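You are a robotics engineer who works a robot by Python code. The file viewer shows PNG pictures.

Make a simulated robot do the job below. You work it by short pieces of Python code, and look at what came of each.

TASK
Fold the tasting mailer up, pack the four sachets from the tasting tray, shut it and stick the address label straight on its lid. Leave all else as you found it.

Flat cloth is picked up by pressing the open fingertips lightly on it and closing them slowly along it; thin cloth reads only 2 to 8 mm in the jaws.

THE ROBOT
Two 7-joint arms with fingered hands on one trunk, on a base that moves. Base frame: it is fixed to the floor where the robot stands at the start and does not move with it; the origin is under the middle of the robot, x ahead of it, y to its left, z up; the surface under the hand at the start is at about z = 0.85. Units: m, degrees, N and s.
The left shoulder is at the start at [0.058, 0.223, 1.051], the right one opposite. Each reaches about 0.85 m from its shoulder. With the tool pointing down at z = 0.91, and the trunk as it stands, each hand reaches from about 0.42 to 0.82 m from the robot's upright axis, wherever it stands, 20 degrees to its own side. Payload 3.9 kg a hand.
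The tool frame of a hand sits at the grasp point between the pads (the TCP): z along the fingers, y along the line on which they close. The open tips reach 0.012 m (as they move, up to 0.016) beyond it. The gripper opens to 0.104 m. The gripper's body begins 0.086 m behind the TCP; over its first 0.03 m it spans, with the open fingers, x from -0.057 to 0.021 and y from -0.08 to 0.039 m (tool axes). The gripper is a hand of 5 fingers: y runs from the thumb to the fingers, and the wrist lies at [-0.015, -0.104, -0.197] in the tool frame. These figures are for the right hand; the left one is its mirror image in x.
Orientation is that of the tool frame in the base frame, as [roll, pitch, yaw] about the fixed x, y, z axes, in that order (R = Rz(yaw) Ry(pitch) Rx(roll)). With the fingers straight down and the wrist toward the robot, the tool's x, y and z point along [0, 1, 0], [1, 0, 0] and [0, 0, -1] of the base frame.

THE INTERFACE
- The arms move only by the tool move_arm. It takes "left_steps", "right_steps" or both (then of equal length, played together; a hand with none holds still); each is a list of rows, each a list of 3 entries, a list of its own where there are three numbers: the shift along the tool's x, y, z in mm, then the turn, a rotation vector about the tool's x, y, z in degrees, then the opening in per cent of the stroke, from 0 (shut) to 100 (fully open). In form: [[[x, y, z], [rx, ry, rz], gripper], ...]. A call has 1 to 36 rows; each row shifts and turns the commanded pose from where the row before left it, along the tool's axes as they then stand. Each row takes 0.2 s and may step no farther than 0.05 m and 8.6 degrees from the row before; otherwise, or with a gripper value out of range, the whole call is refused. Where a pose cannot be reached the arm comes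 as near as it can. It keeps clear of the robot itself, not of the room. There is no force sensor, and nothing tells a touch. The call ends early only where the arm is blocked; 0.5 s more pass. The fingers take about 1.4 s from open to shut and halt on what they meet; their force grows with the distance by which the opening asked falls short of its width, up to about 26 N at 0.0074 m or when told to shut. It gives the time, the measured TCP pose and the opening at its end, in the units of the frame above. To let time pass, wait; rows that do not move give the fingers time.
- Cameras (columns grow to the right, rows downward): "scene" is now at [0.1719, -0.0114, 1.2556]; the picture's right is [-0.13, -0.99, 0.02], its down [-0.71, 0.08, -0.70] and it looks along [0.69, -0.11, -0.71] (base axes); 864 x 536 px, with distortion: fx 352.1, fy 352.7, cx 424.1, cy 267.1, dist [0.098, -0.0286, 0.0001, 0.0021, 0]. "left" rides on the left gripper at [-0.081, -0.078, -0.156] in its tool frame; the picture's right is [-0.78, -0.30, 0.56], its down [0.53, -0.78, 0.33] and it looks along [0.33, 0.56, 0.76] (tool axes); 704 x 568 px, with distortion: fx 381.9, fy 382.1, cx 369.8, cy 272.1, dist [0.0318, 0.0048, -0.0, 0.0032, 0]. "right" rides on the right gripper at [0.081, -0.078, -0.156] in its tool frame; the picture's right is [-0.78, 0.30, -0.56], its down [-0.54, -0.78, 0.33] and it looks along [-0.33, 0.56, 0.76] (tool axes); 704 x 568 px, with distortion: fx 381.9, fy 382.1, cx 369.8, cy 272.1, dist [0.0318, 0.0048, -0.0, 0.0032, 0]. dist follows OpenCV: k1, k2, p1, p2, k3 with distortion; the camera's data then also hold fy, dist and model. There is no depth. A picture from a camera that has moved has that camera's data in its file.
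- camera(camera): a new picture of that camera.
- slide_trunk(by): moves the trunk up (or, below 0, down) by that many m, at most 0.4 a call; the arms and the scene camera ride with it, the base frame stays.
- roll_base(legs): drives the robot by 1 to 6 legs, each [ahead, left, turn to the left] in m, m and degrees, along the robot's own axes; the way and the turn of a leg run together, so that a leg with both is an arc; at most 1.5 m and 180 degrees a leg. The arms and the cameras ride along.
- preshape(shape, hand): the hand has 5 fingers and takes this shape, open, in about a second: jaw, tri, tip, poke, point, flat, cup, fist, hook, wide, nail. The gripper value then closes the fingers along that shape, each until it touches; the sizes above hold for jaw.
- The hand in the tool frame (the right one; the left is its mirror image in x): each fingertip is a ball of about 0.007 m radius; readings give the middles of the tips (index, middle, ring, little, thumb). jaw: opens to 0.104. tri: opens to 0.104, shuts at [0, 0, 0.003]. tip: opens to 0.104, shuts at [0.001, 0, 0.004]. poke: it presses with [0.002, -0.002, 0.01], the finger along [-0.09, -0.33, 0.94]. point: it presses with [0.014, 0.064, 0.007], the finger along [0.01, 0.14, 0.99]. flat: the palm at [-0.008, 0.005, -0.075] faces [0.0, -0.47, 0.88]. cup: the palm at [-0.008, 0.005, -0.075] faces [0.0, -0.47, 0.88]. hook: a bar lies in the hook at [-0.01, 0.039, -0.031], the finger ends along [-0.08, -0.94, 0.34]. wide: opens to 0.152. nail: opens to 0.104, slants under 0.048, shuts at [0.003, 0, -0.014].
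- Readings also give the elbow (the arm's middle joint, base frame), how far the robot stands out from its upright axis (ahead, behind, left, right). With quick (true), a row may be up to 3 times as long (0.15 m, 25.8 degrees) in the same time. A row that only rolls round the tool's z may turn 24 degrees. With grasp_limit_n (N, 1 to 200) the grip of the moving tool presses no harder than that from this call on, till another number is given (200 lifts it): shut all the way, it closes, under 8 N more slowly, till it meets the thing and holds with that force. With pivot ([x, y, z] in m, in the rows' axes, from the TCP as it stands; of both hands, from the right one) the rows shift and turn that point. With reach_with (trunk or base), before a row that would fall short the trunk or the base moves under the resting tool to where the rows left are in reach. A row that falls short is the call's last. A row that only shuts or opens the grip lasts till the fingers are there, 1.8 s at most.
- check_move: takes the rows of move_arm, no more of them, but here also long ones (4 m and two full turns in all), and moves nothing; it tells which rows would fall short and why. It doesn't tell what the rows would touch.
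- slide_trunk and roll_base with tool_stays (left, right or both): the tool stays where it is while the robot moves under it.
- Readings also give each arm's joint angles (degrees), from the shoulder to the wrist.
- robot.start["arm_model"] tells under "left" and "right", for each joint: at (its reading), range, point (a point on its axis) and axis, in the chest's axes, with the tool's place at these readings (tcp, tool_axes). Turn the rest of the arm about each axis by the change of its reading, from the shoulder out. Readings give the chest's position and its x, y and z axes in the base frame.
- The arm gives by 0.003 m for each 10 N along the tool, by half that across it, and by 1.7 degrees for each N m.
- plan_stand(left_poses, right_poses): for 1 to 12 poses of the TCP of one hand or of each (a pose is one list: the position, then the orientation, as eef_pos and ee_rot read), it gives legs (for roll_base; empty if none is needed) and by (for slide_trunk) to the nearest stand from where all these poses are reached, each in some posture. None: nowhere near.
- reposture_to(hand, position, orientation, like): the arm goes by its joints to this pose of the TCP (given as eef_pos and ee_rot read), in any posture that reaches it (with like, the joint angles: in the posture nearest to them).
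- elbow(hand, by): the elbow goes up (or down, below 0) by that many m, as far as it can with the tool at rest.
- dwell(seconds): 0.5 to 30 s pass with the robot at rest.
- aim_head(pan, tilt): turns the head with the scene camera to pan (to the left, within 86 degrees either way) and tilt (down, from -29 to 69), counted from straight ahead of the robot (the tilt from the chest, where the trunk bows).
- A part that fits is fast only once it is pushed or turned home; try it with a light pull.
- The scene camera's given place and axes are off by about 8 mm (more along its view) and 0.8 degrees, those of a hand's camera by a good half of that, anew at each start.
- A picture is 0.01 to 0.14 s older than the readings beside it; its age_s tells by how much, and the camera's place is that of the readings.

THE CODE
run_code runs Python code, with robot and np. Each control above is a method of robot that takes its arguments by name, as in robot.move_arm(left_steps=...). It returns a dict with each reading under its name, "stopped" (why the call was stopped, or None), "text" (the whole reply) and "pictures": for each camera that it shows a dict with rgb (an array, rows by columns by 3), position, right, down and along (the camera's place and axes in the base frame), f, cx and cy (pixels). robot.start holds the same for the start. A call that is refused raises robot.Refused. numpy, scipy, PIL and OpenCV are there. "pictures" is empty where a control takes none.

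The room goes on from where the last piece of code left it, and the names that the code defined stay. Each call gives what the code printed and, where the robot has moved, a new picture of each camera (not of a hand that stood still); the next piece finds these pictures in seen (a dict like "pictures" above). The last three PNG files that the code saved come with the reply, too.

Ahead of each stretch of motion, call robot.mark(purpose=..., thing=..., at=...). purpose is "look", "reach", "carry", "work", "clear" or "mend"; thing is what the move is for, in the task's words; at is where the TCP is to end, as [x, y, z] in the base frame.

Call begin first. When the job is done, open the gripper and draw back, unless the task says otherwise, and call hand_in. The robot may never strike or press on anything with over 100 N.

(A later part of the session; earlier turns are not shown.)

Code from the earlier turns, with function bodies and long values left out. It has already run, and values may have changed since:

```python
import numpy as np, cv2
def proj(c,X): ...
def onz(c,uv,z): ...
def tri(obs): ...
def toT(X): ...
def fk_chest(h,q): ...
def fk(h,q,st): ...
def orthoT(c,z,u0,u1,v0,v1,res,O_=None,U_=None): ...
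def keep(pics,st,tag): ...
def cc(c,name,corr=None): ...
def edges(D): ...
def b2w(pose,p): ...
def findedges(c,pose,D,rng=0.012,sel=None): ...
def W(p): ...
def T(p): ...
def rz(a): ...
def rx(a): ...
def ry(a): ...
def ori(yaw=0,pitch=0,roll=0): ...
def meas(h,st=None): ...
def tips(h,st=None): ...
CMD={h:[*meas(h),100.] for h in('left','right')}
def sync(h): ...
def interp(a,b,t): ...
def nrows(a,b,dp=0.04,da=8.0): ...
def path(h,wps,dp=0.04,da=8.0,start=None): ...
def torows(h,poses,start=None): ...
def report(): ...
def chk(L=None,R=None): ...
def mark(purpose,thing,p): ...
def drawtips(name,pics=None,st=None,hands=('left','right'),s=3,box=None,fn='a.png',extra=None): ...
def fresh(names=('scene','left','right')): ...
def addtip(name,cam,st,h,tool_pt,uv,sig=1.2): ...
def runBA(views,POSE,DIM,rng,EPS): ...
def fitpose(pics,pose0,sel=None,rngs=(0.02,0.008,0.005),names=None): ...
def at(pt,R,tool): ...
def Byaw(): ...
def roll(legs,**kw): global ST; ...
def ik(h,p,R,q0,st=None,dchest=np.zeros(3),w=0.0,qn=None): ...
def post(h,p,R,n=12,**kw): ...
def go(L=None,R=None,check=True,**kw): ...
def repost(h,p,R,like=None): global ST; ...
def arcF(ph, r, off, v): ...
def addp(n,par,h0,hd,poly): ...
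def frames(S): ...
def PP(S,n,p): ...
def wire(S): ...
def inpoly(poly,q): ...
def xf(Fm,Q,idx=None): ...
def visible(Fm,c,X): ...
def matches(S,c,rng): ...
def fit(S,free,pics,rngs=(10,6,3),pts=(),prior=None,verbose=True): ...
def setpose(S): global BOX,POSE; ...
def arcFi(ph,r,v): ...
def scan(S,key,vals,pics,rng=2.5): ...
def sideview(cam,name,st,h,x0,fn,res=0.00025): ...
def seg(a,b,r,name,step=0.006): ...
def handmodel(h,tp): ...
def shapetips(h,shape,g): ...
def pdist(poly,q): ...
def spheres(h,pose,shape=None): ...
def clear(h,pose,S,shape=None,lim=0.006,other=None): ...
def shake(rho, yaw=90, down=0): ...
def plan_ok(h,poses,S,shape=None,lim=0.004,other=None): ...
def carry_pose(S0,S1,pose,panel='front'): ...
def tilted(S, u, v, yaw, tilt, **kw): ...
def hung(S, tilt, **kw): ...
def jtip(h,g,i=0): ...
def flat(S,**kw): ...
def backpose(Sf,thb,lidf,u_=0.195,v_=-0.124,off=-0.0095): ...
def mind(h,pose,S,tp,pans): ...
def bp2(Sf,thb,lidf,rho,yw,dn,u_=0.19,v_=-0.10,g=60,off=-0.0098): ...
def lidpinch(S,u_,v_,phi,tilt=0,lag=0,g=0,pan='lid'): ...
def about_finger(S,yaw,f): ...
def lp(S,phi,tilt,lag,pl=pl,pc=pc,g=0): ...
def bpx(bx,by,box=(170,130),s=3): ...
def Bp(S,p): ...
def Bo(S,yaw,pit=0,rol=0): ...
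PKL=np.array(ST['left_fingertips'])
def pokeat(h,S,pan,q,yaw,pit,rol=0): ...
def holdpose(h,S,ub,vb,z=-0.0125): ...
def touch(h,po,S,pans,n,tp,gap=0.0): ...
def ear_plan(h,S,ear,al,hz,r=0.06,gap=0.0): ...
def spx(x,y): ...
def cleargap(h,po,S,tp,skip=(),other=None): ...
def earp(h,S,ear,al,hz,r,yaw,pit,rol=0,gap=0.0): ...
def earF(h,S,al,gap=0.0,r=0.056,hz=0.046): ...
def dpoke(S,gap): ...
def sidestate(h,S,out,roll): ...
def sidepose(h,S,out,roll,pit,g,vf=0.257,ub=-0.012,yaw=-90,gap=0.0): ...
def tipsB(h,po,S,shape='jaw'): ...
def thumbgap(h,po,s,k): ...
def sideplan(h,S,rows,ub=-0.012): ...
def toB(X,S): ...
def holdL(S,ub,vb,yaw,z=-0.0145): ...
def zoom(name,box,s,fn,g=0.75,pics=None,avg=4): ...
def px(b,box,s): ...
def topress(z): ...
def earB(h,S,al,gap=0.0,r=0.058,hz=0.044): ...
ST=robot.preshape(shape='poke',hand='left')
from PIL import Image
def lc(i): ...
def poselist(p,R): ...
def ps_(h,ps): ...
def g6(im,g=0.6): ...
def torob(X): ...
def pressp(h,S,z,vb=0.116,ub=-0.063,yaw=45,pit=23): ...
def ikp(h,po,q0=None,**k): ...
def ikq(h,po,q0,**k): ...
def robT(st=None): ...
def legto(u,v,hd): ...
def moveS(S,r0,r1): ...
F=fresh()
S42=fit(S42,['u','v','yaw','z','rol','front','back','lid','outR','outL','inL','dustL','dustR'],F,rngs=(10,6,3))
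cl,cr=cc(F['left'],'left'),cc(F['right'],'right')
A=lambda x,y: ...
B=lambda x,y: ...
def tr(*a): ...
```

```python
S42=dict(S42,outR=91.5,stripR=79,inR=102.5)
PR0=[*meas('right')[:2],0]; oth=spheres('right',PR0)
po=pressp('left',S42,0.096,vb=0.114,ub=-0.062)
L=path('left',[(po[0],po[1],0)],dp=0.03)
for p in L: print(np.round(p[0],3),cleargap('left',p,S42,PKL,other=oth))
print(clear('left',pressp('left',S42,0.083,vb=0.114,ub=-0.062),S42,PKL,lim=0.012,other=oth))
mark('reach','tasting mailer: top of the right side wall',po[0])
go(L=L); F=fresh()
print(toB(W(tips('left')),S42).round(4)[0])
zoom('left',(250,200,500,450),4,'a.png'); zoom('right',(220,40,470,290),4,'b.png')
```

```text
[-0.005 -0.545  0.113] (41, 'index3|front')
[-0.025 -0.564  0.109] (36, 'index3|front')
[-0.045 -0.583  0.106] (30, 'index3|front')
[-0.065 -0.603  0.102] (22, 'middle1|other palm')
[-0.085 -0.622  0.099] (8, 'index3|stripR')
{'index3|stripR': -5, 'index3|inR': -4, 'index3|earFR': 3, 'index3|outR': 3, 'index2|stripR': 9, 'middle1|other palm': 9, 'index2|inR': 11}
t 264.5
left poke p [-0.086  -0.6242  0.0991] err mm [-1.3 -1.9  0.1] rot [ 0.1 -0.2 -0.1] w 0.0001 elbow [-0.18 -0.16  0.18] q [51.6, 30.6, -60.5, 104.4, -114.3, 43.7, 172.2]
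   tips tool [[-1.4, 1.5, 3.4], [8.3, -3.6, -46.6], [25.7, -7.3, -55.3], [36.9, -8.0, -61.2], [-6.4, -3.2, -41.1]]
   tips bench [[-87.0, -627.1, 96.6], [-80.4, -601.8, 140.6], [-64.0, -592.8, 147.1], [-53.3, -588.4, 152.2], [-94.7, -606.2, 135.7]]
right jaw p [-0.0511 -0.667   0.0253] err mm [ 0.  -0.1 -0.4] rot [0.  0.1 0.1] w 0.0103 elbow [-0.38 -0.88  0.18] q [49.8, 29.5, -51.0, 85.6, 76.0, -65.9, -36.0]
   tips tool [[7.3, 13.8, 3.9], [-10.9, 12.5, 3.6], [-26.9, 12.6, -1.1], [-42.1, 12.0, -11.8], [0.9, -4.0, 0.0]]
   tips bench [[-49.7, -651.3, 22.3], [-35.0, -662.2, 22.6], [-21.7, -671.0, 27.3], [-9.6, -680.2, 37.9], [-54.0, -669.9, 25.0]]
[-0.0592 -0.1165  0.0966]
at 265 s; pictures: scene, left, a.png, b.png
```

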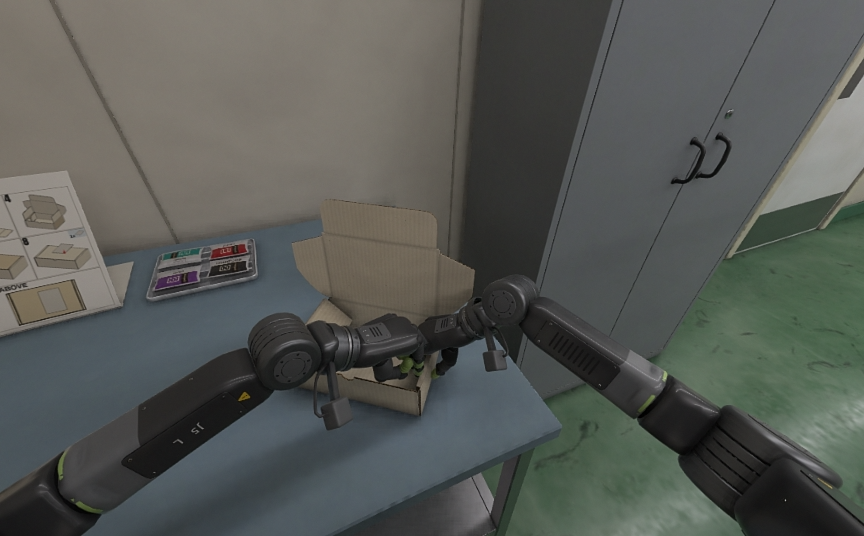

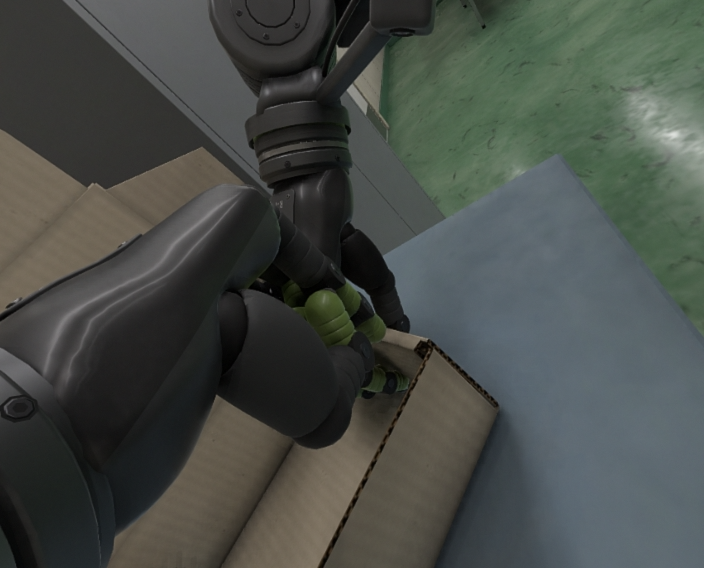

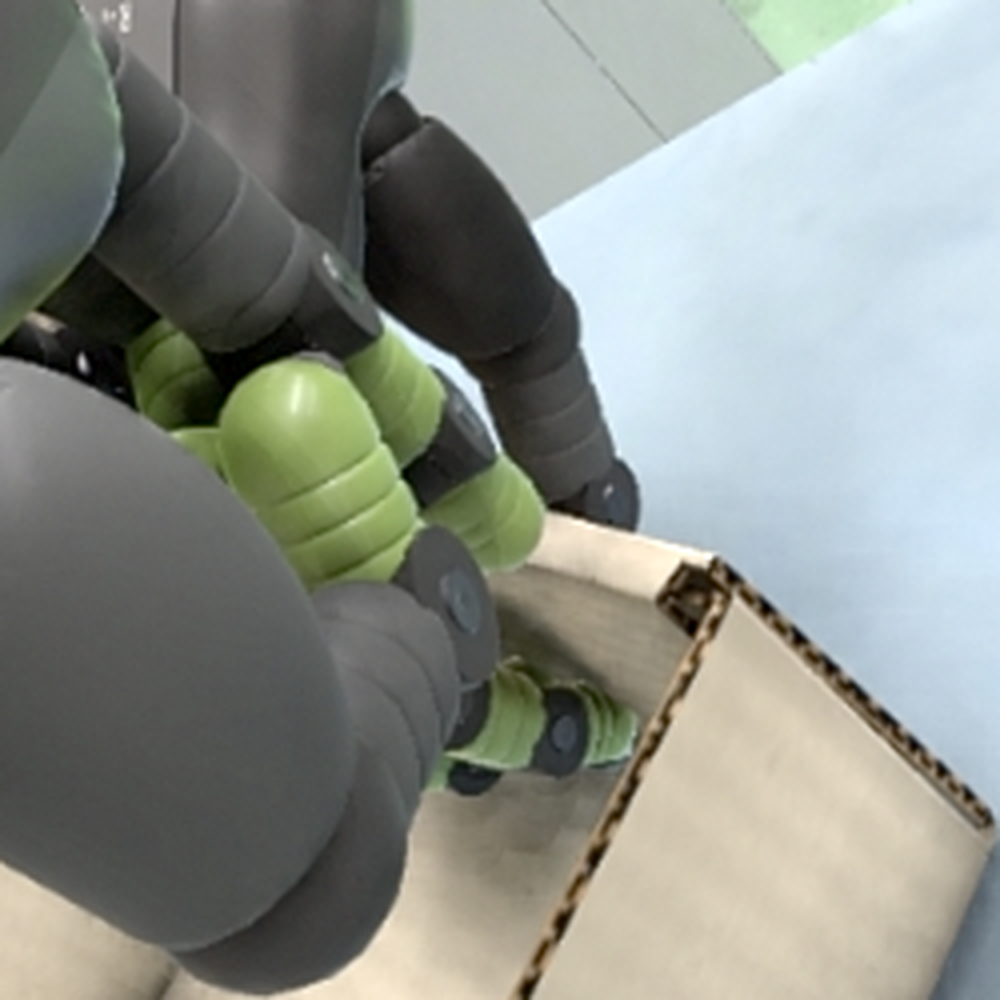

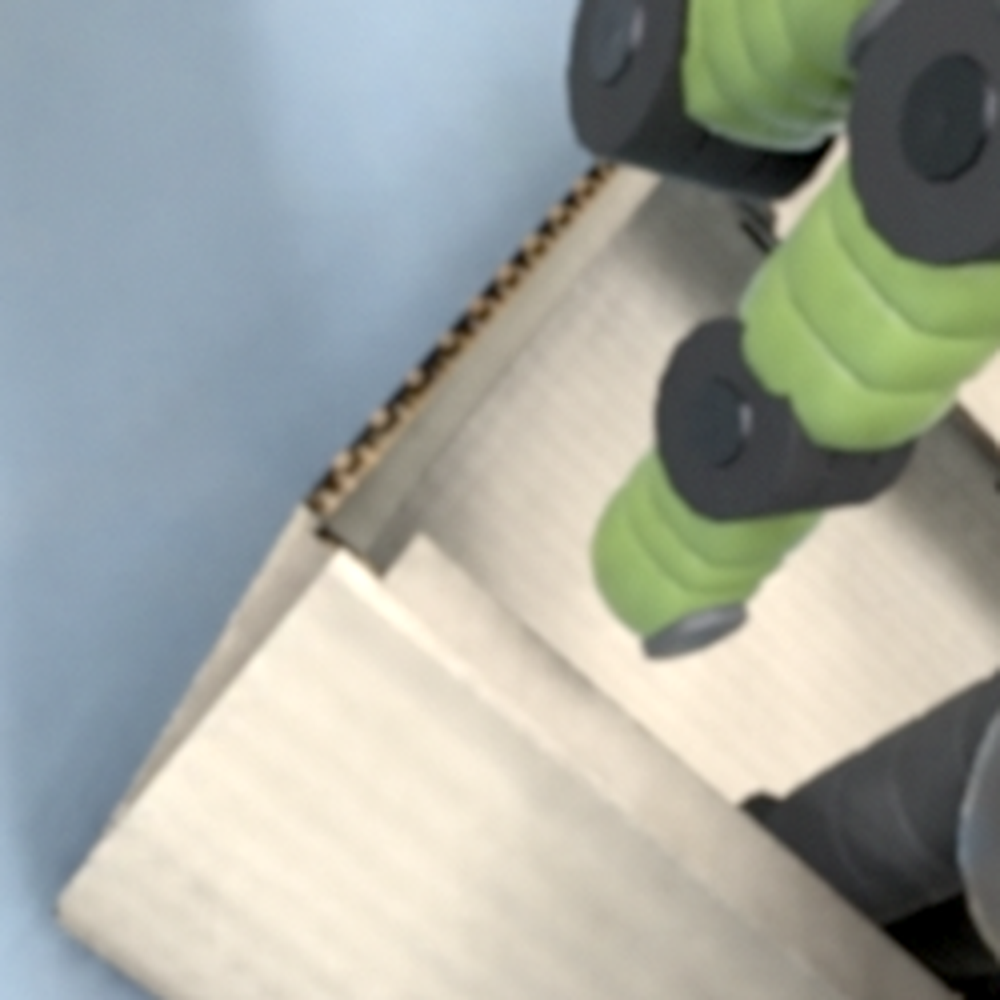

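```python
cl,cr=cc(F['left'],'left'),cc(F['right'],'right')
A=lambda x,y:(250+x/4-0.5,200+y/4-0.5); B=lambda x,y:(220+x/4-0.5,40+y/4-0.5)
for k,a,b in [('ball',A(488,517),B(662,570)),('strip inner',A(657,600),B(422,532)),('outer top',A(716,555),B(342,550))]:
    X=tr((cl,a),(cr,b)); print(k,toB(X,S42).round(4),(proj(cl,X)[0]-a).round(1),(proj(cr,X)[0]-b).round(1))
tb=W(tips('left'))[0]; print(proj(cl,tb),proj(cr,tb),A(488,517),B(662,570))
drawtips('right',pics=F,box=(280,100,440,260),s=6,fn='a.png',extra=wire(S42))
drawtips('left',pics=F,box=(320,270,480,430),s=6,fn='b.png',extra=wire(S42))
keep(F,ST,'prepressR')
```

```text
ball [-0.0575 -0.1161  0.0931] [2.1 0.3] [ 3.2 -0.6]
strip inner [-0.0746 -0.1167  0.0786] [0.2 0. ] [ 0.3 -0. ]
outer top [-0.079  -0.1244  0.078 ] [-0.2  0. ] [-0.3  0. ]
[[371.917205   325.15889861]] [[390.30915916 172.62760992]] (371.5, 328.75) (385.0, 182.0)
at 265 s; pictures: a.png, b.png
```

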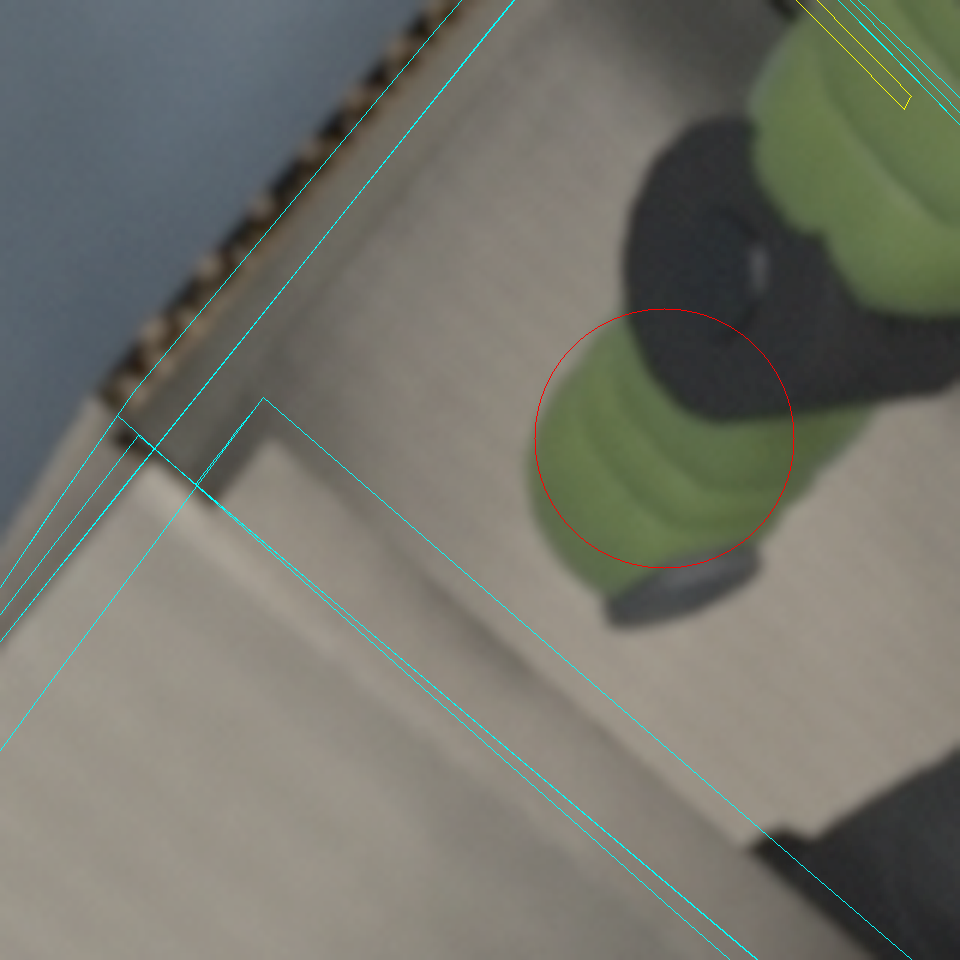

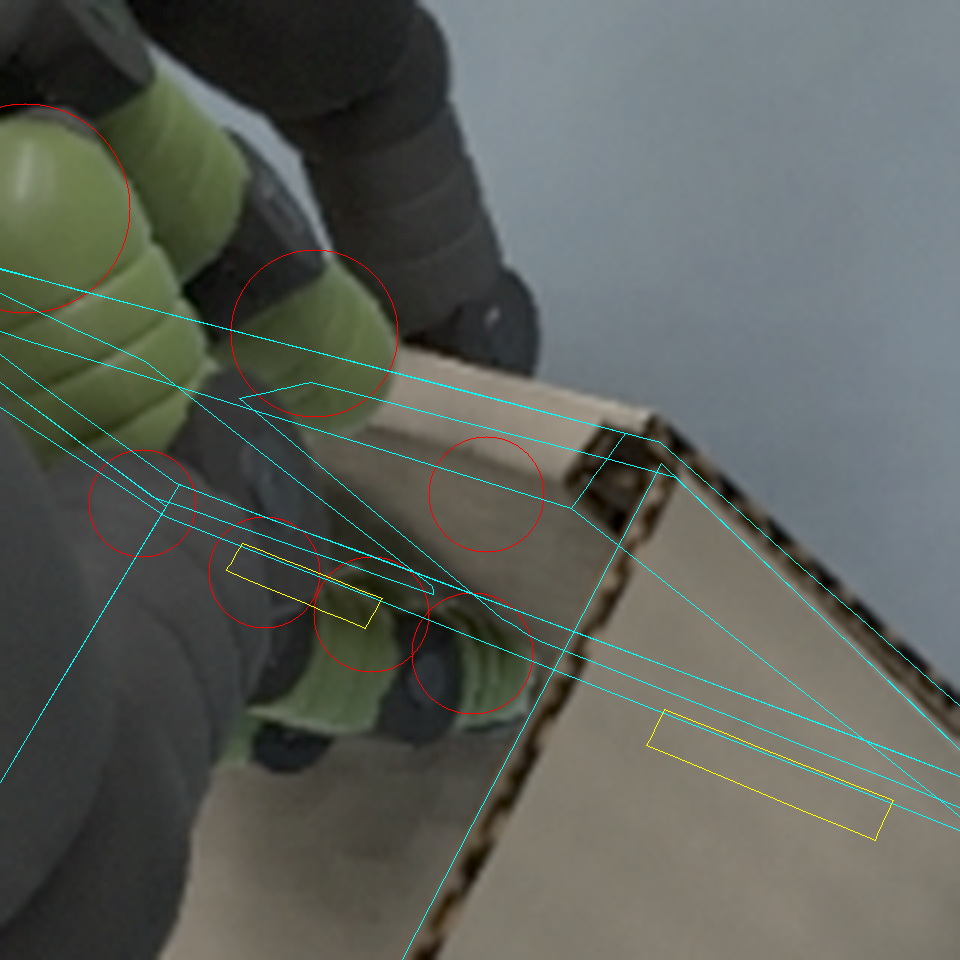

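```python
p0=CMD['left'][0].copy(); R_=CMD['left'][1]
dz=lambda d:p0+np.array([0,0,-d])
L=path('left',[(dz(0.007),R_,0,1),(dz(0.012),R_,0,1),(dz(0.018),R_,0,3),(dz(0.018),R_,0,2)])
mark('work','tasting mailer: press the right side tabs home',dz(0.010))
go(L=L); F0=F; F=fresh()
print(toB(W(tips('left')),S42).round(4)[0])
zoom('left',(250,200,500,450),4,'a.png'); zoom('right',(220,40,470,290),4,'b.png')
```

```text
t 266.2
left poke p [-0.0844 -0.6234  0.0879] err mm [ 0.3 -1.1  6.9] rot [-0.6 -0.   0. ] w 0.0001 elbow [-0.19 -0.17  0.16] q [48.1, 29.5, -57.7, 103.3, -114.6, 44.1, 168.7]
   tips tool [[-1.4, 1.5, 3.4], [8.3, -3.6, -46.6], [25.7, -7.3, -55.3], [36.9, -8.0, -61.2], [-6.4, -3.2, -41.1]]
   tips bench [[-85.4, -626.3, 85.4], [-79.0, -600.5, 129.2], [-62.7, -591.4, 135.7], [-51.9, -587.0, 140.8], [-93.2, -605.0, 124.3]]
right jaw p [-0.0506 -0.668   0.0233] err mm [ 0.5 -1.1 -2.4] rot [ 0.1 -0.1  0.2] w 0.0094 elbow [-0.38 -0.88  0.17] q [49.8, 29.5, -51.0, 85.3, 75.8, -65.8, -36.0]
   tips tool [[8.8, 12.5, 3.5], [-11.9, 12.8, 3.0], [-26.9, 12.6, -1.1], [-42.3, 10.7, -12.3], [1.0, -5.8, 1.2]]
   tips bench [[-51.1, -652.6, 20.6], [-33.6, -663.5, 21.2], [-21.2, -672.0, 25.4], [-9.7, -682.5, 36.5], [-54.5, -672.3, 21.7]]
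[-0.0584 -0.1149  0.0854]
at 266 s; pictures: scene, left, a.png, b.png
```

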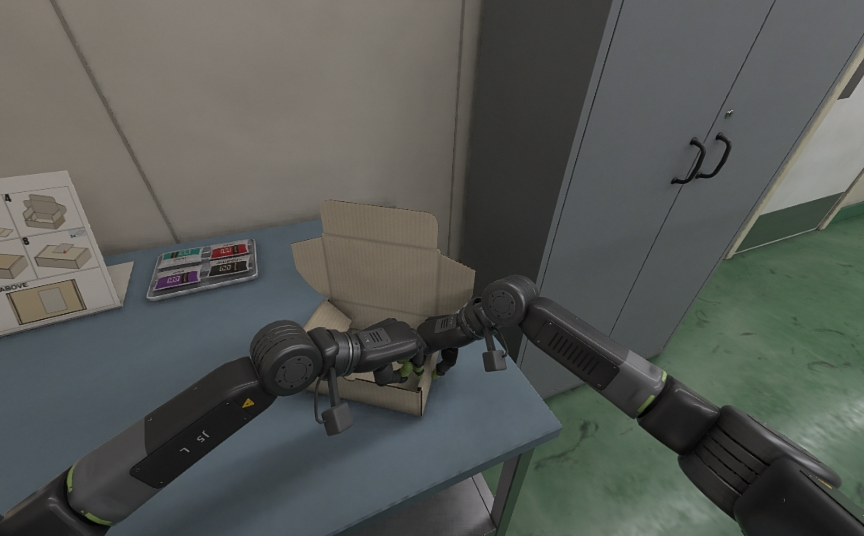

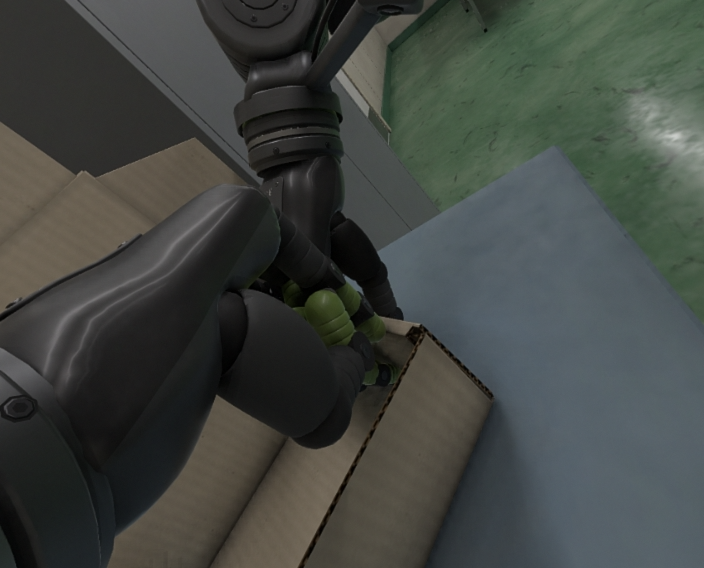

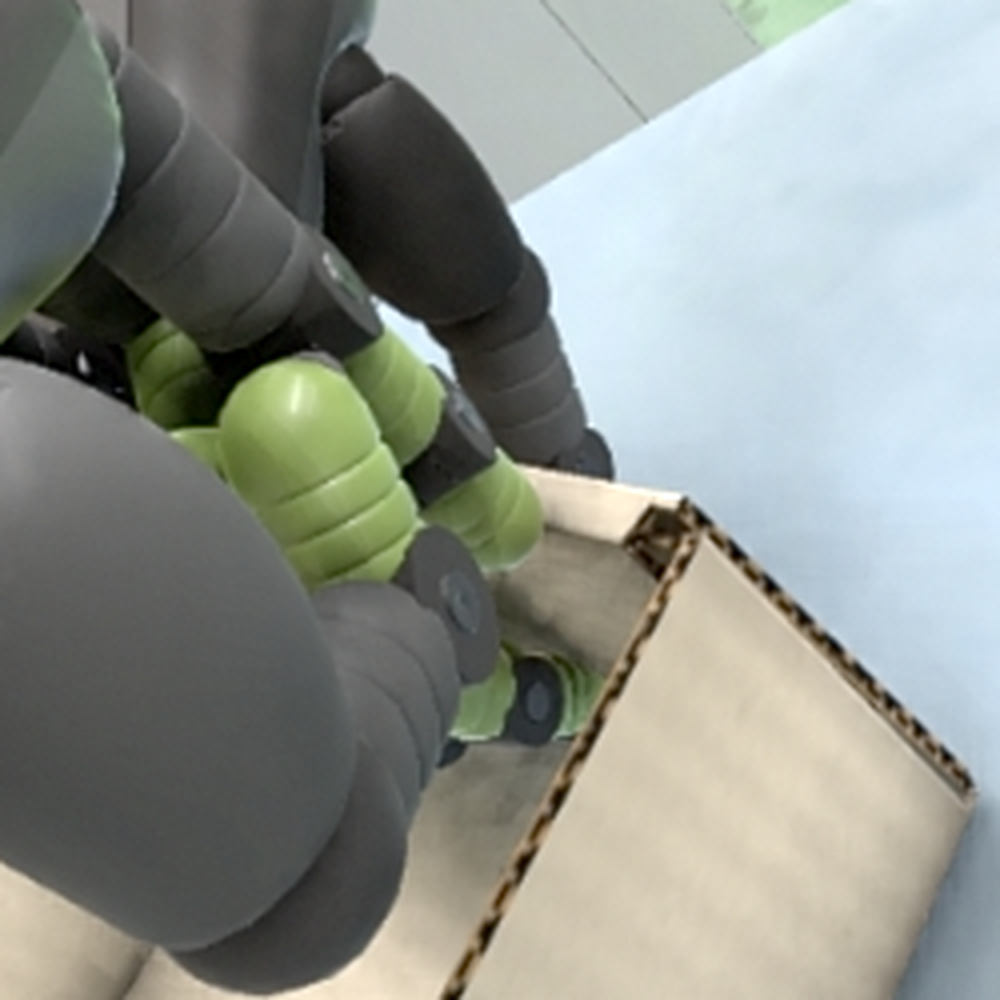

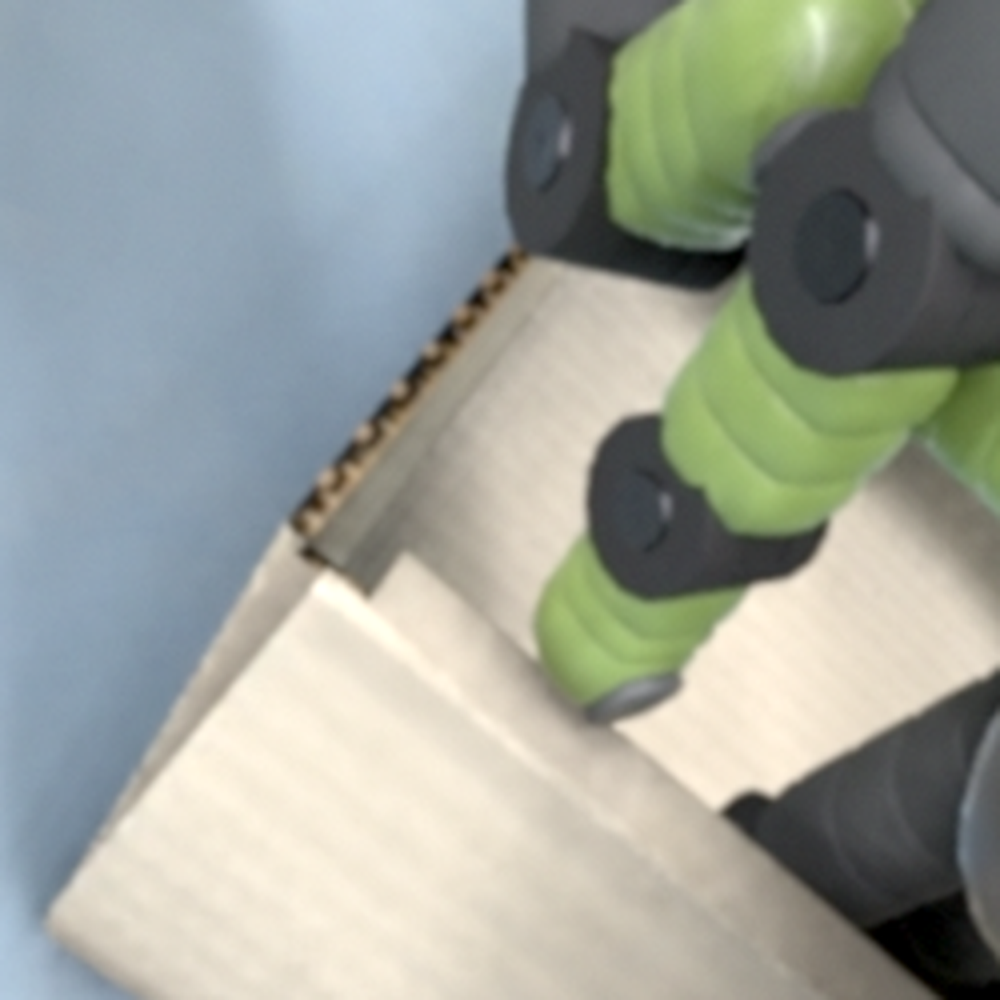

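```python
keep(F,ST,'pressR1')
a=g6(lc(22)['rgb'][135:205,370:440],0.8); b=g6(lc(25)['rgb'][135:205,370:440],0.8)
Image.fromarray(np.concatenate([a,b],1)).resize((140*10,700),Image.LANCZOS).save('a.png')
a=g6(lc(23)['rgb']); b=g6(lc(26)['rgb'])
Image.fromarray(np.concatenate([a,b],1)).save('b.png')
a=g6(F0['right']['rgb'][145:215,285:355],0.8); b=g6(F['right']['rgb'][145:215,285:355],0.8)
Image.fromarray(np.concatenate([a,b],1)).resize((140*10,700),Image.LANCZOS).save('c.png')
```

```text
at 266 s; pictures: a.png, b.png, c.png
```

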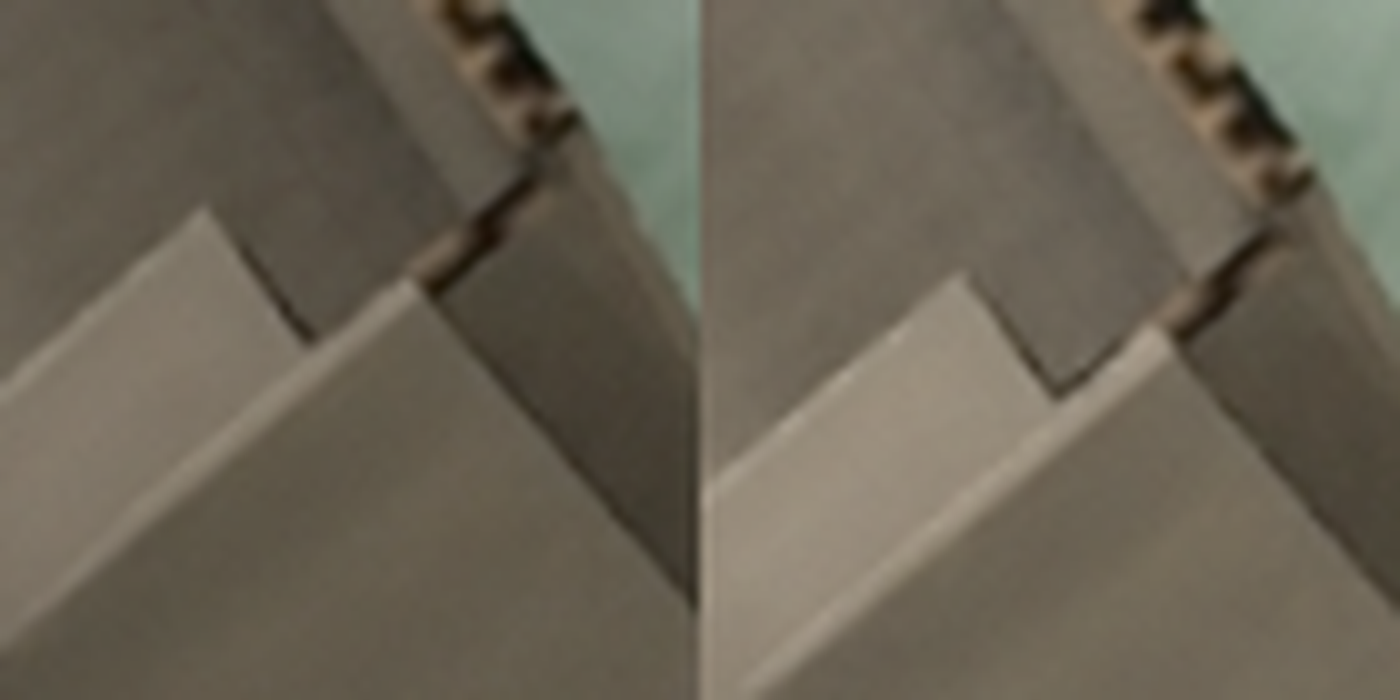

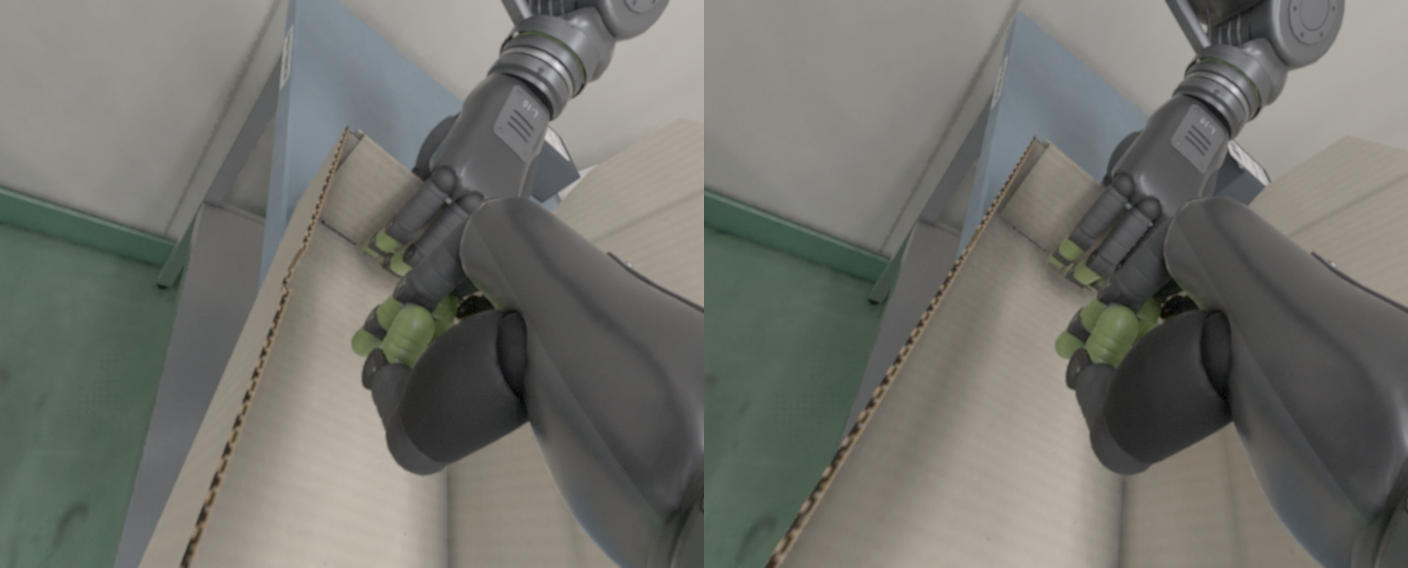

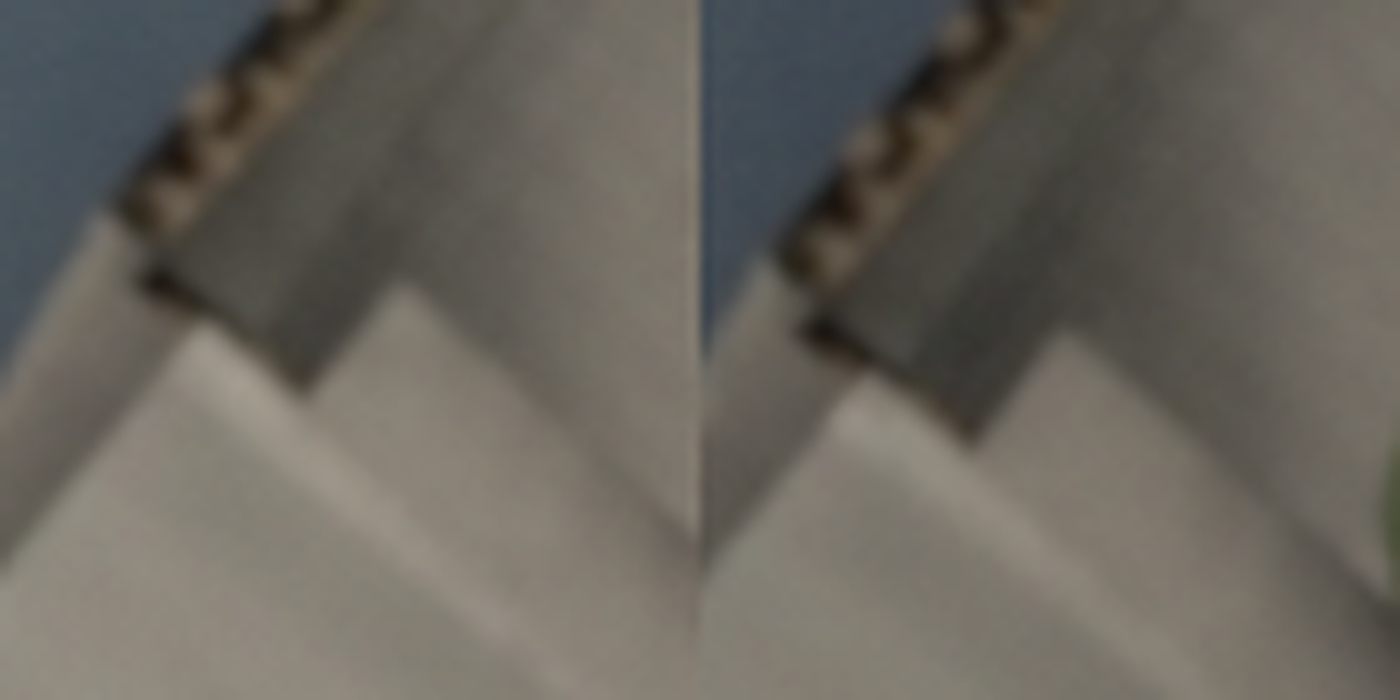

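```python
pr=CMD['right']; vb_=rz(S42['yaw'])@np.array([0,1.,0])
pL=dz(0.021)-0.0008*vb_
L=[[pL,R_,0]]*9
Rr=[[pr[0].copy(),pr[1],g] for g in (0,0,10,10,14,18,22,28,36)]
mark('work','tasting mailer: seat the right side tabs in their slots',pr[0])
go(L=L,R=Rr); F1=F; F=fresh(); keep(F,ST,'pressR2')
print(toB(W(tips('left')),S42).round(4)[0])
zoom('left',(250,200,500,450),4,'a.png'); zoom('right',(220,40,470,290),4,'b.png')
a=g6(F1['right']['rgb'][145:215,285:355],0.8); b=g6(F['right']['rgb'][145:215,285:355],0.8)
Image.fromarray(np.concatenate([a,b],1)).resize((140*10,700),Image.LANCZOS).save('c.png')
```

```text
t 269.7
left poke p [-0.0844 -0.6238  0.0876] err mm [ 0.7 -0.9  9.6] rot [-0.7  0.1 -0. ] w 0.0001 elbow [-0.19 -0.17  0.16] q [48.0, 29.3, -57.7, 103.0, -114.7, 43.8, 168.5]
   tips tool [[-1.4, 1.5, 3.4], [8.3, -3.6, -46.6], [25.7, -7.3, -55.3], [36.9, -8.0, -61.2], [-6.4, -3.2, -41.1]]
   tips bench [[-85.4, -626.7, 85.1], [-79.2, -600.9, 128.8], [-62.8, -591.8, 135.3], [-52.2, -587.3, 140.5], [-93.4, -605.4, 123.9]]
right jaw p [-0.0519 -0.6671  0.024 ] err mm [-0.8 -0.2 -1.7] rot [ 0.  -0.   0.2] w 0.0383 elbow [-0.38 -0.88  0.17] q [49.9, 29.4, -51.0, 85.1, 76.1, -65.9, -36.4]
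   tips tool [[6.6, 24.7, 4.1], [-10.8, 26.0, 3.7], [-26.4, 26.1, 0.4], [-42.4, 28.3, -11.7], [-0.3, -27.0, 3.1]]
   tips bench [[-44.0, -642.6, 21.5], [-28.6, -650.9, 22.1], [-15.6, -659.4, 25.4], [-1.4, -666.9, 37.7], [-66.0, -689.8, 19.1]]
[-0.0581 -0.1153  0.0851]
at 270 s; pictures: scene, right, a.png, b.png, c.png
```

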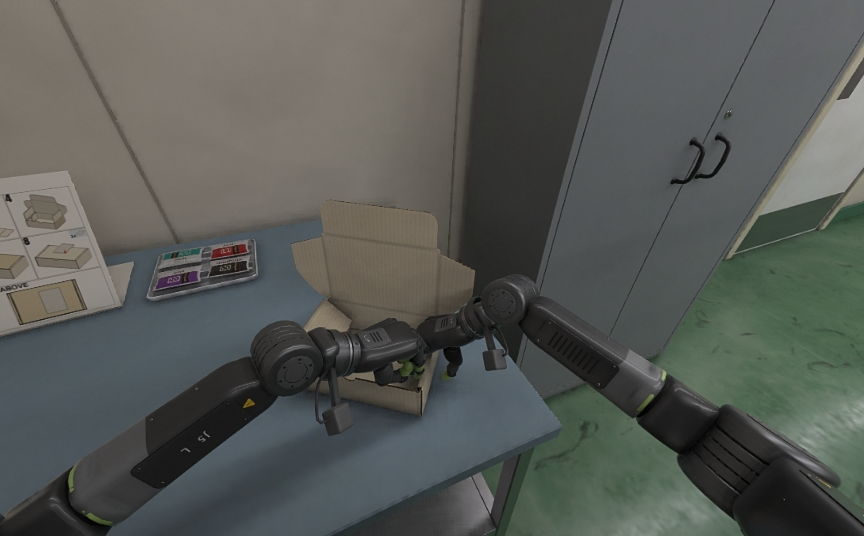

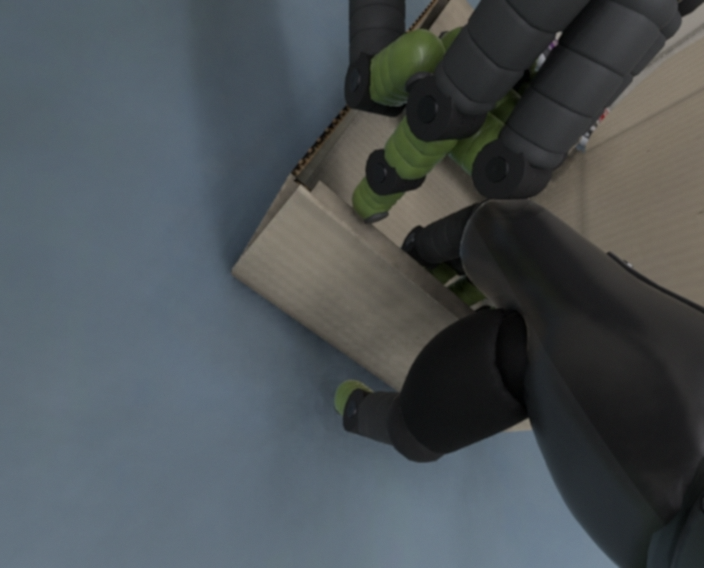

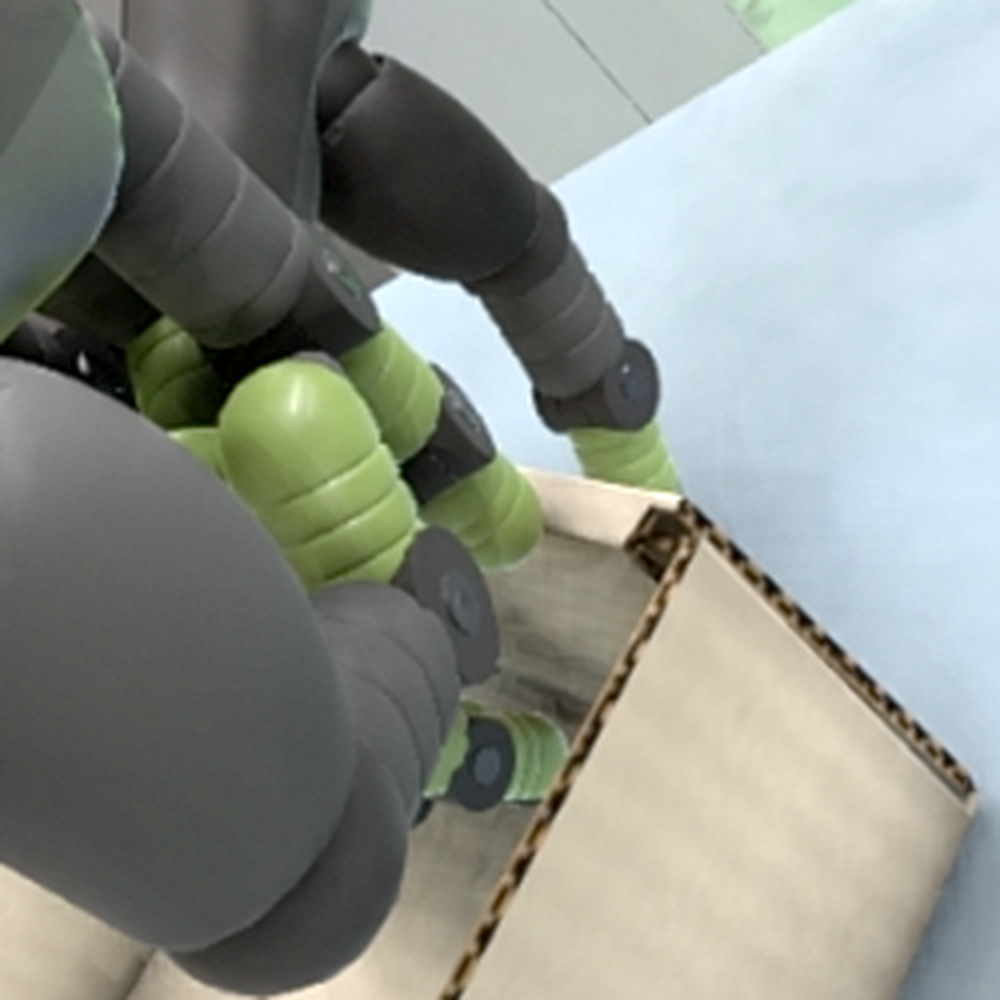

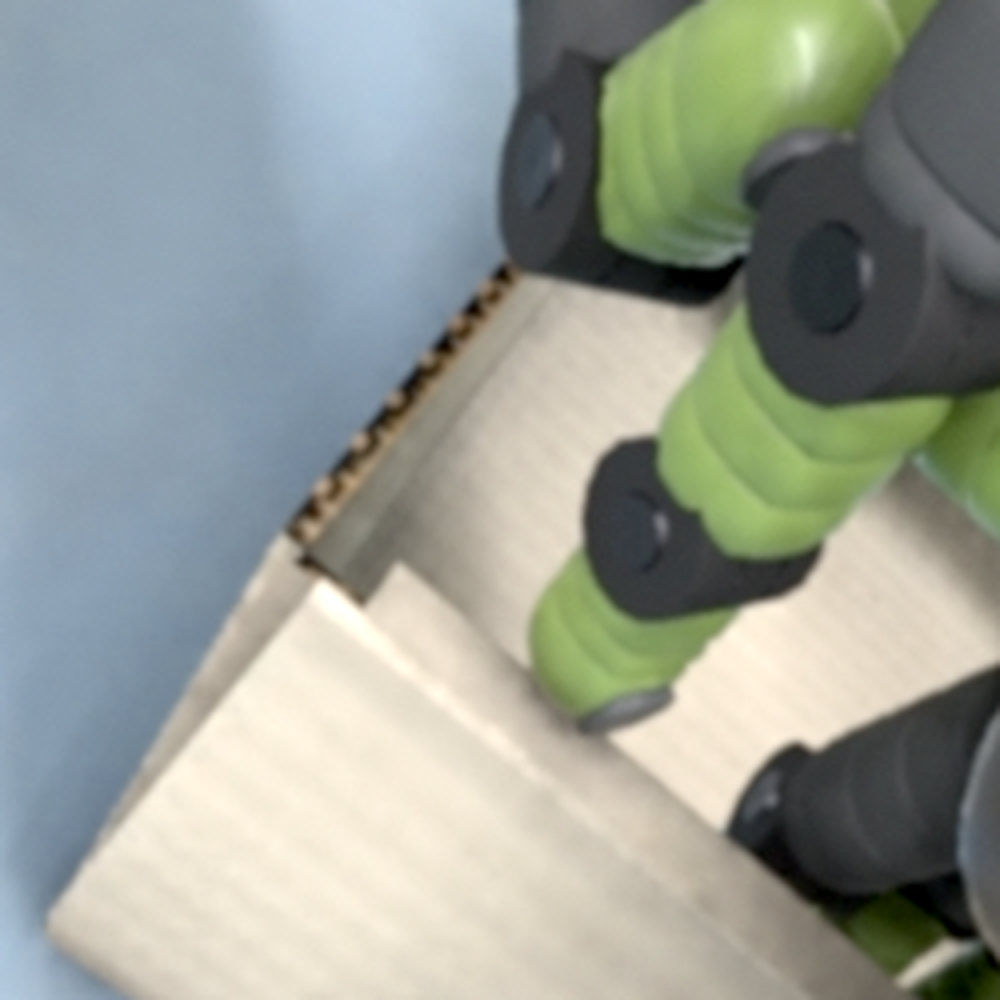

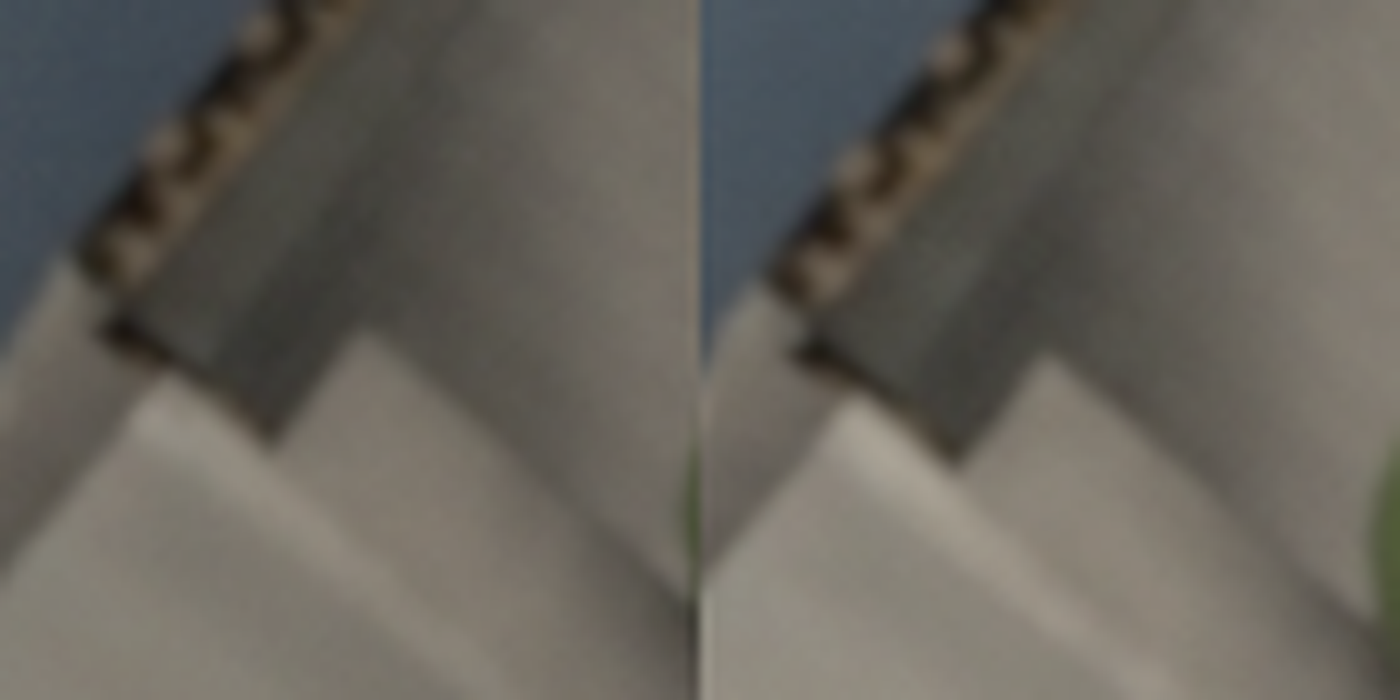

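```python
zoom('left',(360,340,410,410),14,'a.png',avg=6)
S43=fit(dict(S42,outR=90,stripR=86,inR=94),['u','v','yaw','front','back','outL','inL'],F,rngs=(6,3))
othL=spheres('left',[*meas('left')[:2],0])
pr=[CMD['right'][0].copy(),CMD['right'][1],36]; Rb=rz(S43['yaw'])
for du,dv in((0,0),(0.008,0),(0.012,-0.003)):
    print(du,dv,[cleargap('right',[pr[0]+Rb@[du*min(1,z/0.03),dv*min(1,z/0.03),z],pr[1],36],S43,'jaw',other=othL) for z in (0,0.02,0.04,0.06,0.075,0.09)])
print(toB(W(tips('right')),S43).round(4))
```

```text
([('scene', 230, 0.42), ('left', 48, 0.58), ('right', 62, 0.36)], [])
{'u': (0.0283, 0.2), 'v': (-0.5708, 0.2), 'yaw': (-37.0, 0.1), 'front': (88.9, 0.3), 'back': (86.6, 0.2), 'outL': (86.9, 0.5), 'inL': (68.6, 1.6)}
0 0 [(7, 'index3|inR'), (5, 'palm|other middle1'), (4, 'index1|other ring1'), (1, 'index1|other little1'), (-1, 'index1|other little1'), (1, 'index2|other little1')]
0.008 0 [(7, 'index3|inR'), (7, 'index3|inR'), (7, 'index3|inR'), (8, 'index1|other little1'), (6, 'index1|other little1'), (9, 'index2|other little1')]
0.012 -0.003 [(7, 'index3|inR'), (5, 'index3|inR'), (4, 'index3|inR'), (6, 'index3|inR'), (11, 'index1|other little1'), (13, 'index1|other little1')]
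[[-0.0145 -0.1008  0.0215]
 [ 0.0027 -0.0982  0.0221]
 [ 0.0183 -0.0972  0.0254]
 [ 0.0341 -0.0946  0.0377]
 [-0.0038 -0.1518  0.0191]]
at 270 s; pictures: a.png
```

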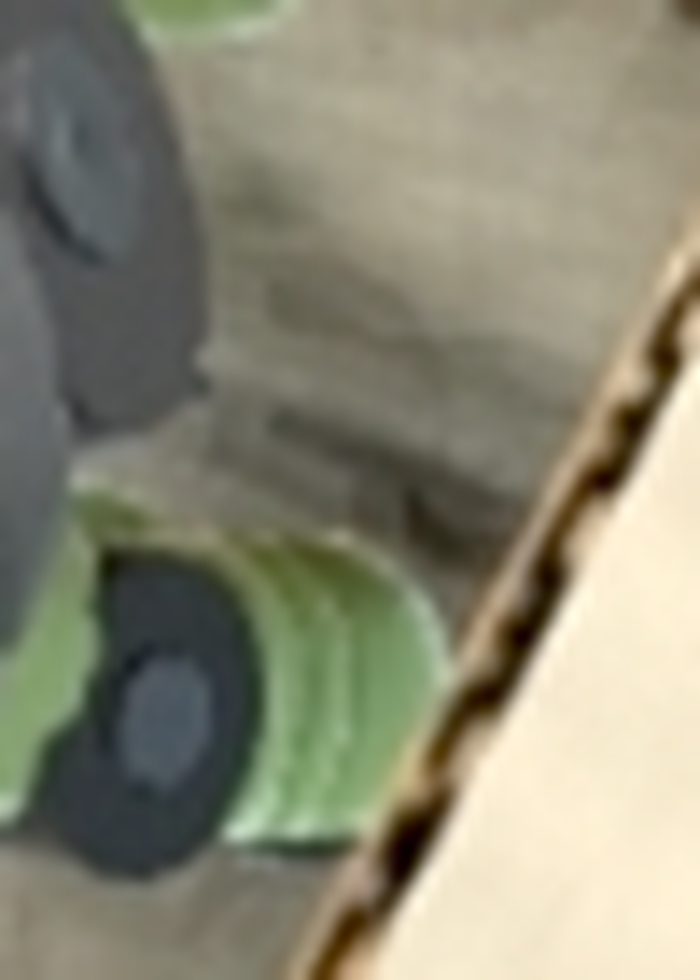

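```python
pr0=CMD['right'][0].copy(); Rr0=CMD['right'][1]
w1=pr0+Rb@[0.008,0.001,0.02]; w2=pr0+Rb@[0.013,0.001,0.055]; w3=pr0+Rb@[0.013,0.0,0.085]; w4=pr0+Rb@[0.0,-0.04,0.115]
Rp=path('right',[(w1,Rr0,38,1),(w2,Rr0,38,1),(w3,Rr0,38,1),(w4,Rr0,38,2)])
print([cleargap('right',p,S43,'jaw',other=othL) for p in Rp])
pL=CMD['left'][0].copy(); RL=CMD['left'][1]
up=lambda d:[pL+[0,0,d],RL,0]
L=[up(0)]*4+[up(0.003),up(0.006),up(0.009),up(0.013),up(0.025)]
hov=[Bp(S43,[-0.04,0.05,0.135]),Bo(S43,-60,10),0]
L+=path('left',[tuple(hov)],start=L[-1])
print([cleargap('left',p,S43,PKL,other=spheres('right',Rp[-1],'jaw')) for p in L[8:]])
mark('clear','tasting mailer: right side wall',w4)
go(L=L,R=Rp); F=fresh(); keep(F,ST,'lockedR')
```

```text
[(9, 'index3|inR'), (10, 'index3|inR'), (12, 'index1|other little1'), (18, 'index2|other ring1'), (22, 'index2|other middle1')]
[(13, 'index3|stripR'), (30, 'index3|front'), (37, 'index3|front'), (44, 'index3|front'), (52, 'index3|front'), (59, 'index3|front')]
t 273.2
left poke p [ 0.027  -0.5092  0.1365] err mm [ 0.6 -2.3  1.5] rot [-0.1  0.1 -0. ] w 0.0001 elbow [-0.15 -0.17  0.24] q [63.6, 32.2, -50.5, 77.9, -84.4, 73.8, 132.2]
   tips tool [[-2.1, 0.3, 3.5], [8.3, -3.6, -46.6], [25.7, -7.3, -55.3], [36.9, -8.0, -61.2], [-6.4, -3.2, -41.1]]
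   tips bench [[24.8, -509.8, 133.1], [36.6, -498.5, 181.8], [54.5, -495.5, 189.7], [65.8, -495.2, 195.4], [21.9, -498.1, 176.4]]
right jaw p [-0.0743 -0.7013  0.1392] err mm [ 0.8 -2.4 -1.5] rot [ 0.  -0.   0.2] w 0.0403 elbow [-0.39 -0.92  0.22] q [57.6, 36.2, -44.9, 95.2, 83.2, -77.6, -28.7]
   tips tool [[6.5, 27.0, 4.6], [-11.1, 26.6, 4.1], [-27.2, 27.3, 0.3], [-42.4, 29.5, -12.0], [-0.4, -28.0, 3.0]]
   tips bench [[-65.1, -674.8, 136.4], [-50.5, -684.7, 136.9], [-36.7, -693.0, 140.8], [-23.2, -700.0, 153.3], [-89.0, -724.8, 134.4]]
at 273 s; pictures: scene, right, left
```

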